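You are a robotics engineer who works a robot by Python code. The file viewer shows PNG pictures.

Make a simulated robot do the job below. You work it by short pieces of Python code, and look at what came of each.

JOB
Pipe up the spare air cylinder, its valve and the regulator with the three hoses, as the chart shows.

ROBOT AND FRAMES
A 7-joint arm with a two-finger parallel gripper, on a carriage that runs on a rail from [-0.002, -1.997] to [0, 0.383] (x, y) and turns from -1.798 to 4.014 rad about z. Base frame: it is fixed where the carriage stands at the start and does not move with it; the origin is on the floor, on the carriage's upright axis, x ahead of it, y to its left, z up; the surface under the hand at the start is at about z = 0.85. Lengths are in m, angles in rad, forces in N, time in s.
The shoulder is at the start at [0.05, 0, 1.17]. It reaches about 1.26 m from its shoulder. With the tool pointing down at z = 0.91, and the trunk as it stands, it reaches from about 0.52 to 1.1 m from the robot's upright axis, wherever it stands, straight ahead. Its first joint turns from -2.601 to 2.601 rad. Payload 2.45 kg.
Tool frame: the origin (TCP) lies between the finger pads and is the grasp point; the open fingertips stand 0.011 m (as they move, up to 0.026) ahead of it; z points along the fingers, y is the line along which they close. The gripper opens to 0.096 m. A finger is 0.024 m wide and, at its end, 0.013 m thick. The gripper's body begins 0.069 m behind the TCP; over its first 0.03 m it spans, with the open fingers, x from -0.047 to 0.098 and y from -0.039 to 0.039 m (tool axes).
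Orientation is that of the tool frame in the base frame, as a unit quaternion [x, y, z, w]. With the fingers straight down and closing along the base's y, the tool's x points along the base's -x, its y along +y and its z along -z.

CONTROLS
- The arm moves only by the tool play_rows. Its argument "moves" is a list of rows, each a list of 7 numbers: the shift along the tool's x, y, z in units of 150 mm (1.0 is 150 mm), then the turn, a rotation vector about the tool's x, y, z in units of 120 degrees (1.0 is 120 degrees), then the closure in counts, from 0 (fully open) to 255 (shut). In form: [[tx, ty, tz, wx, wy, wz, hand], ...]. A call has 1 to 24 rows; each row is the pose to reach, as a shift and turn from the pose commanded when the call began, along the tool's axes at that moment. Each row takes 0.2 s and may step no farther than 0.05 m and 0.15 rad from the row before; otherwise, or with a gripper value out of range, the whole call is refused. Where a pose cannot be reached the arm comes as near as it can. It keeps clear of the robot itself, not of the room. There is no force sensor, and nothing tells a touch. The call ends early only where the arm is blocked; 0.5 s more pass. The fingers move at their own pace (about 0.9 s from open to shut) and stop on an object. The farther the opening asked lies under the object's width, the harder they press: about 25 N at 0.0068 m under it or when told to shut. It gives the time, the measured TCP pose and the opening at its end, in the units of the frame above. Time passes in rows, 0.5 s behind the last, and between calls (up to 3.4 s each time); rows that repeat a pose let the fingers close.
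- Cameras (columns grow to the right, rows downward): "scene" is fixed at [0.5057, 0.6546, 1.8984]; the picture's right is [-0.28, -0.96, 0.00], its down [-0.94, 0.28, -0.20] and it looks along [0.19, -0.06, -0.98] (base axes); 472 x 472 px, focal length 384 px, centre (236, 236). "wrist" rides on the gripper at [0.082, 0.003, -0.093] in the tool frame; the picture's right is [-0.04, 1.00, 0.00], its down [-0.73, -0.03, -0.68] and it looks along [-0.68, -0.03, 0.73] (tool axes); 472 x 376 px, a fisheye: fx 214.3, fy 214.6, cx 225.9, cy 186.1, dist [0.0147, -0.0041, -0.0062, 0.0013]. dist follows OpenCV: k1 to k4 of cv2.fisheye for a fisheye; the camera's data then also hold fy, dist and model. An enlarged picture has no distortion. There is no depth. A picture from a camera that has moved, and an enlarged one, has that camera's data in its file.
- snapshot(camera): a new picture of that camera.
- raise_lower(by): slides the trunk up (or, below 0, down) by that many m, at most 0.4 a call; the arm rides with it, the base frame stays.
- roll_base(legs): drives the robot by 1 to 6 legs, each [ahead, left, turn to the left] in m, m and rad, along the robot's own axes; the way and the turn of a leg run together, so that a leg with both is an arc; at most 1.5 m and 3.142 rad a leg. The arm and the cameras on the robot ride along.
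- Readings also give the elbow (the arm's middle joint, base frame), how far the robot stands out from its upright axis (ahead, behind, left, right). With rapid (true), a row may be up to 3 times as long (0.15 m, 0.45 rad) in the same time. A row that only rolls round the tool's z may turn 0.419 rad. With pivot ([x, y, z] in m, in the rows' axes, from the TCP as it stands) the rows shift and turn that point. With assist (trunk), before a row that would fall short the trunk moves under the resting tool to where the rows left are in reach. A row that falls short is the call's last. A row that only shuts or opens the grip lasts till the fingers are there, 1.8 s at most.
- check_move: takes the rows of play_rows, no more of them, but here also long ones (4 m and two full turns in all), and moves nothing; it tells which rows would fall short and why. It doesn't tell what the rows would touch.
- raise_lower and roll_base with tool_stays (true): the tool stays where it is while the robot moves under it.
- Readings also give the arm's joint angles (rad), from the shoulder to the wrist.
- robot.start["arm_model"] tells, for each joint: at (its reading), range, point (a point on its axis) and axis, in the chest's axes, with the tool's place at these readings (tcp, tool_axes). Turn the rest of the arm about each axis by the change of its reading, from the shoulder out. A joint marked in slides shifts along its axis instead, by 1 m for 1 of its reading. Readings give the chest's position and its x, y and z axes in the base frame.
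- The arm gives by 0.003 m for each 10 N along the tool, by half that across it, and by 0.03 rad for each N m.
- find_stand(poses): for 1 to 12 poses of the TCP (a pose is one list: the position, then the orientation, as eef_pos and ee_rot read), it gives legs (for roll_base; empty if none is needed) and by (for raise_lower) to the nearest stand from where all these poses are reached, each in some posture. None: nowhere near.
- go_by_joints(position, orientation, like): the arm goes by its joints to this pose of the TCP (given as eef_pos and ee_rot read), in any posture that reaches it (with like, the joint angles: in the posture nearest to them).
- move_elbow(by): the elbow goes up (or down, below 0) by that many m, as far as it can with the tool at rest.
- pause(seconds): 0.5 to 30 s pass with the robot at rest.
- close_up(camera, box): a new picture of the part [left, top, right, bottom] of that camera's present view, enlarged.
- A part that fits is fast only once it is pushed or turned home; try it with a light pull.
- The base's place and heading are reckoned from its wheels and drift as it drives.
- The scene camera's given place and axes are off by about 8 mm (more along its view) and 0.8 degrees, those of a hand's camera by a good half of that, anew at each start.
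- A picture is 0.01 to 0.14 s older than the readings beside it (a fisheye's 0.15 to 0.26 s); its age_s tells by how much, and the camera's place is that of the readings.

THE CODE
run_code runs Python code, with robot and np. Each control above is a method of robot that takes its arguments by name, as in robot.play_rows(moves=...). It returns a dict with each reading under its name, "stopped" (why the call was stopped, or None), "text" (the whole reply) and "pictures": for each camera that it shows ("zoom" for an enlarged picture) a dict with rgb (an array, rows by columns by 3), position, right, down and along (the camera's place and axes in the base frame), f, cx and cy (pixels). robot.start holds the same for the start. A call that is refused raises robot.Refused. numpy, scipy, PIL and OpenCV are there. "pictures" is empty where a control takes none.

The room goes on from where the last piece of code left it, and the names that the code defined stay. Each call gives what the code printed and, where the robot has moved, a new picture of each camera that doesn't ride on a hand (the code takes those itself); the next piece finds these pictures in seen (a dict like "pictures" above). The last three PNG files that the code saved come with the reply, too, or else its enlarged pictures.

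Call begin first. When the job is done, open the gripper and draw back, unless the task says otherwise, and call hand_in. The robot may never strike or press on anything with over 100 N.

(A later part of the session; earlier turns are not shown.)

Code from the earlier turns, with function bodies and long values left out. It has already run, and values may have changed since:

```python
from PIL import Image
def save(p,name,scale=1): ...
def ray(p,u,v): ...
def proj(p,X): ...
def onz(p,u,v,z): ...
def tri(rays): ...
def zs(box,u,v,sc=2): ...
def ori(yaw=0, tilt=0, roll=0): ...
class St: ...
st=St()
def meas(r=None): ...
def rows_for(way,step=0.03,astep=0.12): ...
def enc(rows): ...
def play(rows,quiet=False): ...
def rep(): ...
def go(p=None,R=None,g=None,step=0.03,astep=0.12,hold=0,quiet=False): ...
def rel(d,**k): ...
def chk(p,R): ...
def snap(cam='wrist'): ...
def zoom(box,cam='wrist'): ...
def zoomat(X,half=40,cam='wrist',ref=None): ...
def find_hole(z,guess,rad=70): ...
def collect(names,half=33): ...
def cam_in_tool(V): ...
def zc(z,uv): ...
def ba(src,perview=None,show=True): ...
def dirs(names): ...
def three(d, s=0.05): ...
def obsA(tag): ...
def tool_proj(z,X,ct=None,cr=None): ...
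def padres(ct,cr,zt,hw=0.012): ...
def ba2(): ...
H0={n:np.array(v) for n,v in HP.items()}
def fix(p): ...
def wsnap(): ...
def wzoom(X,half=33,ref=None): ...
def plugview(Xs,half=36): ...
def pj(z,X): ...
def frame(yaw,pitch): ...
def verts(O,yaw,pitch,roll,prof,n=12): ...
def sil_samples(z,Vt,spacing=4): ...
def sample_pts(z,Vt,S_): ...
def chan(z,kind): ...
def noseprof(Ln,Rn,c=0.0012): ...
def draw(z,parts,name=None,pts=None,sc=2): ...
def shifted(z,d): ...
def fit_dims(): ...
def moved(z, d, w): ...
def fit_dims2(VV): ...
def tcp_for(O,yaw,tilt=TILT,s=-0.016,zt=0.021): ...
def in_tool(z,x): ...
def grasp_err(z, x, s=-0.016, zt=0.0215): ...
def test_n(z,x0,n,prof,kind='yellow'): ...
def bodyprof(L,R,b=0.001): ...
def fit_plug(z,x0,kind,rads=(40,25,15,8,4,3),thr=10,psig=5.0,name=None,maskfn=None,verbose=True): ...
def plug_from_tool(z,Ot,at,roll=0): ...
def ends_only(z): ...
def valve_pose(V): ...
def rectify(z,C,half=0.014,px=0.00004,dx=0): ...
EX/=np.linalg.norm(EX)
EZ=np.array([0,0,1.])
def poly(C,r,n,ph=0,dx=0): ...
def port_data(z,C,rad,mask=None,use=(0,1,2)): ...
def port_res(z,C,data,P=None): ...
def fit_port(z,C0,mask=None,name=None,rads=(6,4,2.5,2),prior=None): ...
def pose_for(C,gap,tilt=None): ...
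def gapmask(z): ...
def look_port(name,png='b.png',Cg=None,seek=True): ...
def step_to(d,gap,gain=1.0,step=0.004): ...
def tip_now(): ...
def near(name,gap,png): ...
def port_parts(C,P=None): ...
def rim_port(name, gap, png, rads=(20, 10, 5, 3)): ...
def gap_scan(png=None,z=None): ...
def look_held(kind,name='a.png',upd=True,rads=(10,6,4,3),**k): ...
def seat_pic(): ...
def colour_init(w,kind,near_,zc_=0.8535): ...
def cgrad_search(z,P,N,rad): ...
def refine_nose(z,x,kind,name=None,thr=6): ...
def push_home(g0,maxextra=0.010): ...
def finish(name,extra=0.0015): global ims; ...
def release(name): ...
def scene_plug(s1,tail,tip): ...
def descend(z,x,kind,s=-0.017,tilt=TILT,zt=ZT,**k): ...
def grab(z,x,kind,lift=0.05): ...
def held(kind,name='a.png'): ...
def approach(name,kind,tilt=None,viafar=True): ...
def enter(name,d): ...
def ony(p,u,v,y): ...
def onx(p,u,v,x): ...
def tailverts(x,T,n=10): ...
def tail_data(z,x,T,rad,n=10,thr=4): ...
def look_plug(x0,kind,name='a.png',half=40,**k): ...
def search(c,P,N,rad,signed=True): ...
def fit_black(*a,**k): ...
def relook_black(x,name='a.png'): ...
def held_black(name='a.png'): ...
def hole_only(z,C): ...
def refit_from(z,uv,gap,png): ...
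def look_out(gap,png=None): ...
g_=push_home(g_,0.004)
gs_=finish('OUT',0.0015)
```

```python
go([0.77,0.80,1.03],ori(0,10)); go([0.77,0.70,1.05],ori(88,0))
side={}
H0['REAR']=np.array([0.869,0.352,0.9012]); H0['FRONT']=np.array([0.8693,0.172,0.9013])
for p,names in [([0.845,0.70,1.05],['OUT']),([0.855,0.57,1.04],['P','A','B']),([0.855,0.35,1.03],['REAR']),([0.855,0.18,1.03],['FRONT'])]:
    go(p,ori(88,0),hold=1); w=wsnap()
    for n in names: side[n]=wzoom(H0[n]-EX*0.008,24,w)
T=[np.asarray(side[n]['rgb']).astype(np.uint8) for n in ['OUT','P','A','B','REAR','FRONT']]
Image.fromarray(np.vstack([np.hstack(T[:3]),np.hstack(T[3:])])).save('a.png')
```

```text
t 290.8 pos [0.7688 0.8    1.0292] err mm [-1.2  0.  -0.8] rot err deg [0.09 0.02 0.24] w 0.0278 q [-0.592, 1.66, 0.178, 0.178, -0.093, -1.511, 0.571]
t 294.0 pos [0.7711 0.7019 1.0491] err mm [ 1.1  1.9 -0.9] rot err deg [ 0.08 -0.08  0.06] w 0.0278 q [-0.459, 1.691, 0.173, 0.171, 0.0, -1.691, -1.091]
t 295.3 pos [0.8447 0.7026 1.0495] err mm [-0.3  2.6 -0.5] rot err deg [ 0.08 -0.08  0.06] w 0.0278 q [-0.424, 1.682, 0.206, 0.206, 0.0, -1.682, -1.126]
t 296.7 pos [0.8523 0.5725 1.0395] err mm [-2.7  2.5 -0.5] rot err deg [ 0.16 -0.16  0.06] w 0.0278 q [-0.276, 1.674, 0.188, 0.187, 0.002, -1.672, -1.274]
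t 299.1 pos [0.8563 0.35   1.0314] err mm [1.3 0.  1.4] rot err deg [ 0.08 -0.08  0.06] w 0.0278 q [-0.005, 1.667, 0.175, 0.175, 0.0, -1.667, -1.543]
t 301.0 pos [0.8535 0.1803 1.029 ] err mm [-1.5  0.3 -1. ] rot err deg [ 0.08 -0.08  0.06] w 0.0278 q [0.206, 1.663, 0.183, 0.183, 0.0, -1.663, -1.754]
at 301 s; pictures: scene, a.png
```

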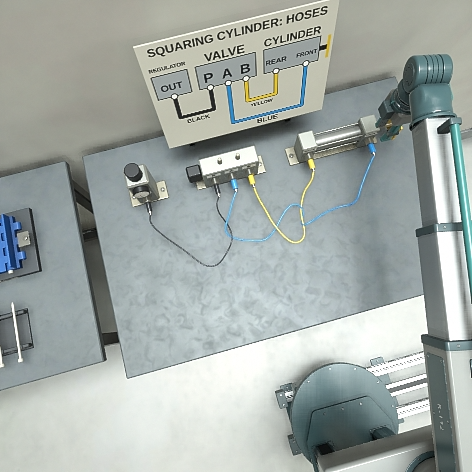

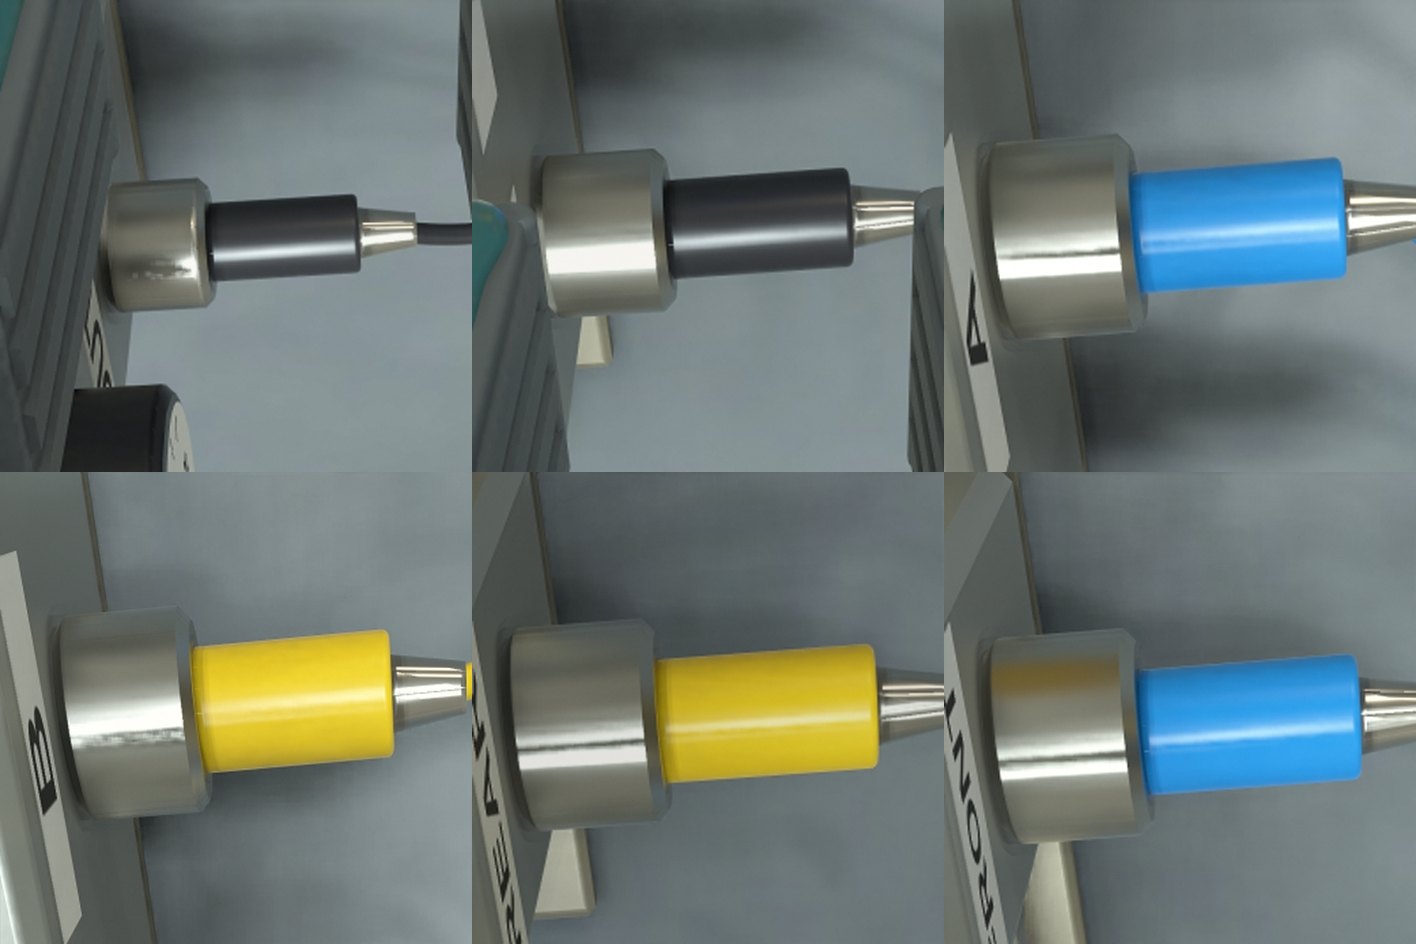

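```python
go([0.75,0.18,1.09],ori(60,0),g=0); go([0.62,0.12,1.14],ori(0,0),hold=1)
st.last=robot.pause(seconds=5); print(st.last['grip_width'],st.last['eef_pos'])
save(zoom([115,30,405,320],'scene'),'a.png',2)
save(zoom([115,135,275,295],'scene'),'b.png',2)
save(zoom([245,95,405,255],'scene'),'c.png',2)
```

```text
t 302.5 pos [0.7508 0.181  1.0908] err mm [0.8 1.  0.8] rot err deg [ 0.06 -0.1  -0.16] w 0.0959 q [0.232, 1.759, 0.138, 0.136, 0.0, -1.758, -1.29]
t 305.0 pos [0.6186 0.1204 1.1387] err mm [-1.4  0.4 -1.3] rot err deg [-0.11  0.   -0.23] w 0.0959 q [0.382, 1.864, 0.091, 0.091, 0.0, -1.861, -0.393]
0.0959 [0.6187, 0.1206, 1.1387]
at 310 s; pictures: scene, a.png, b.png, c.png
```

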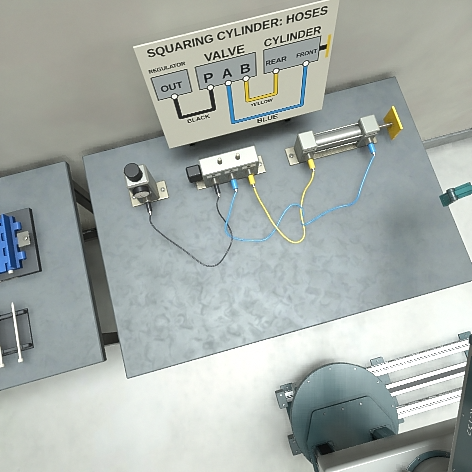

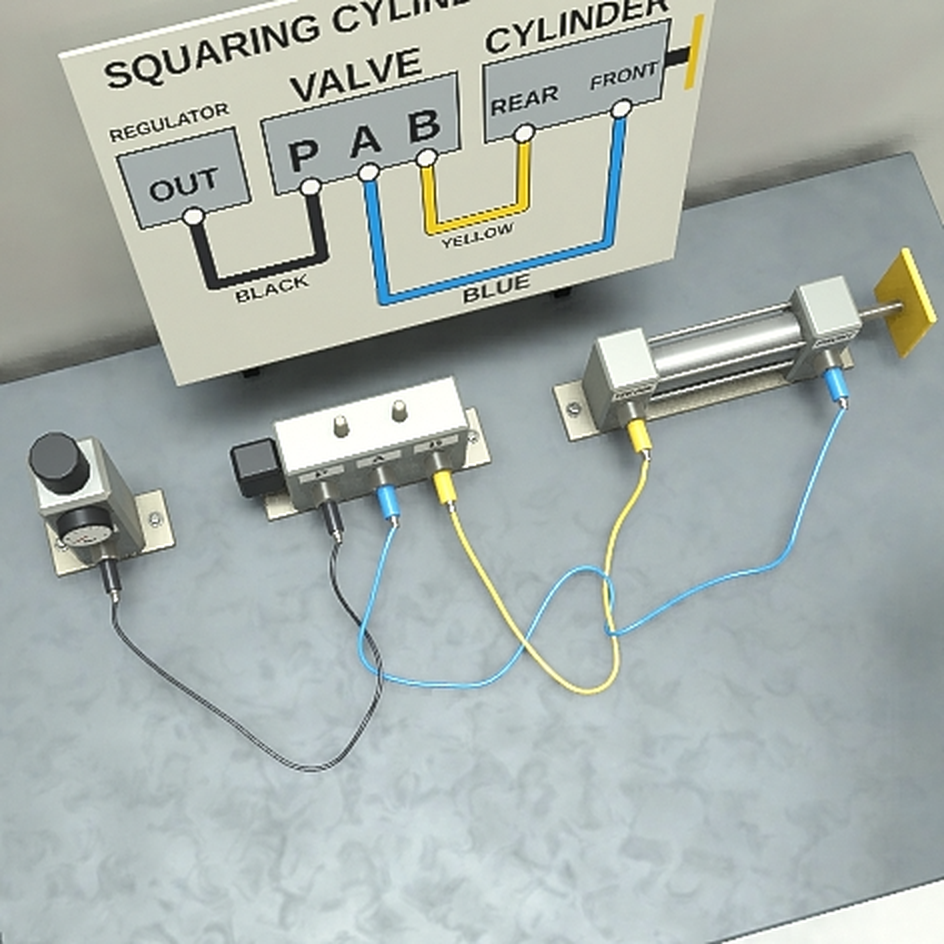

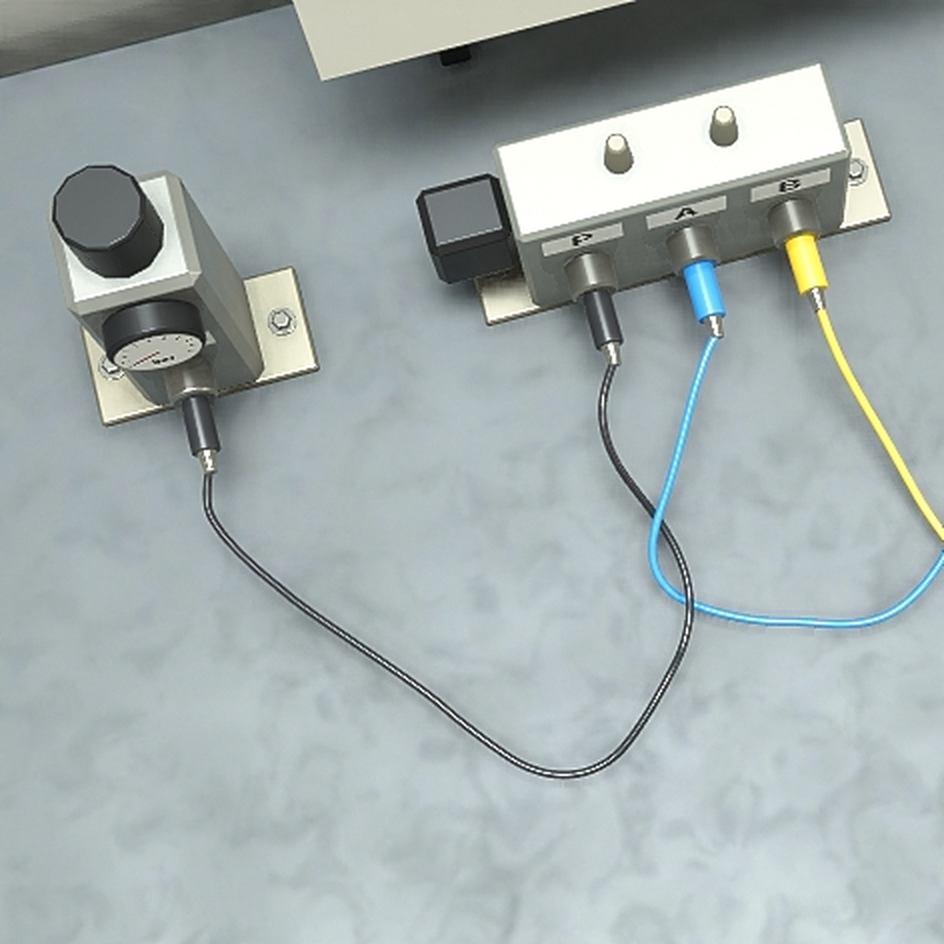

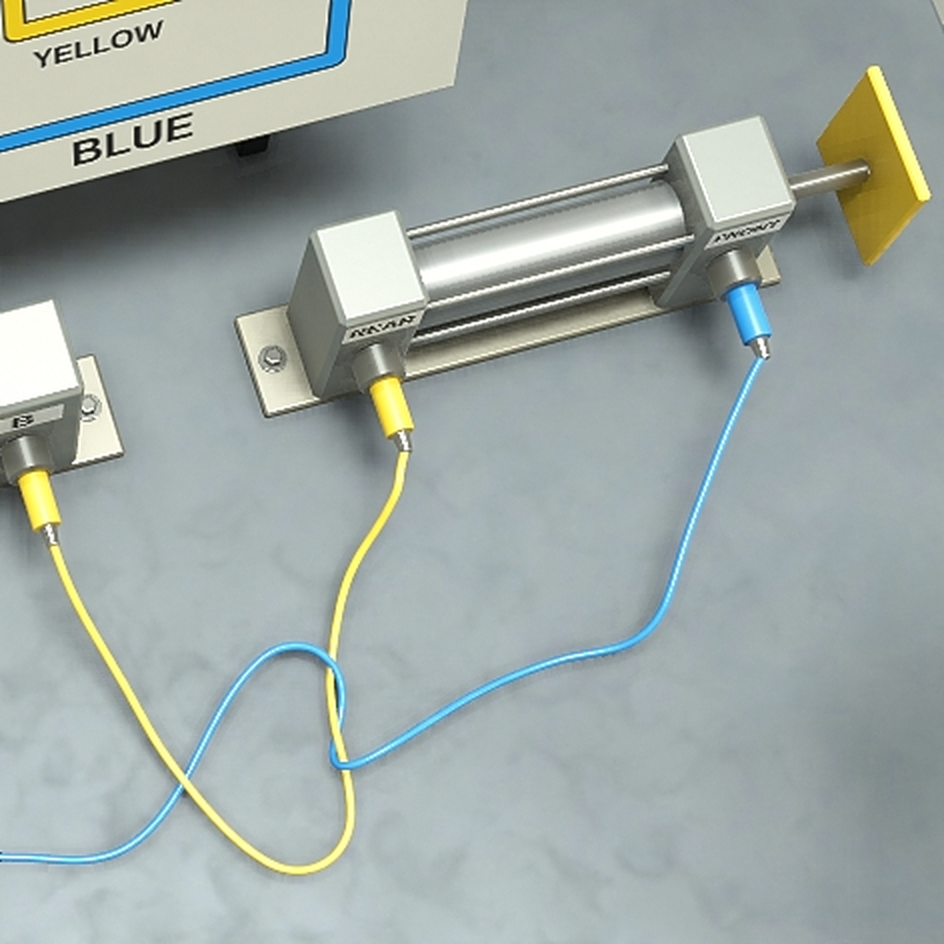

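Request:
hand_in()

```text
Handed in.
```

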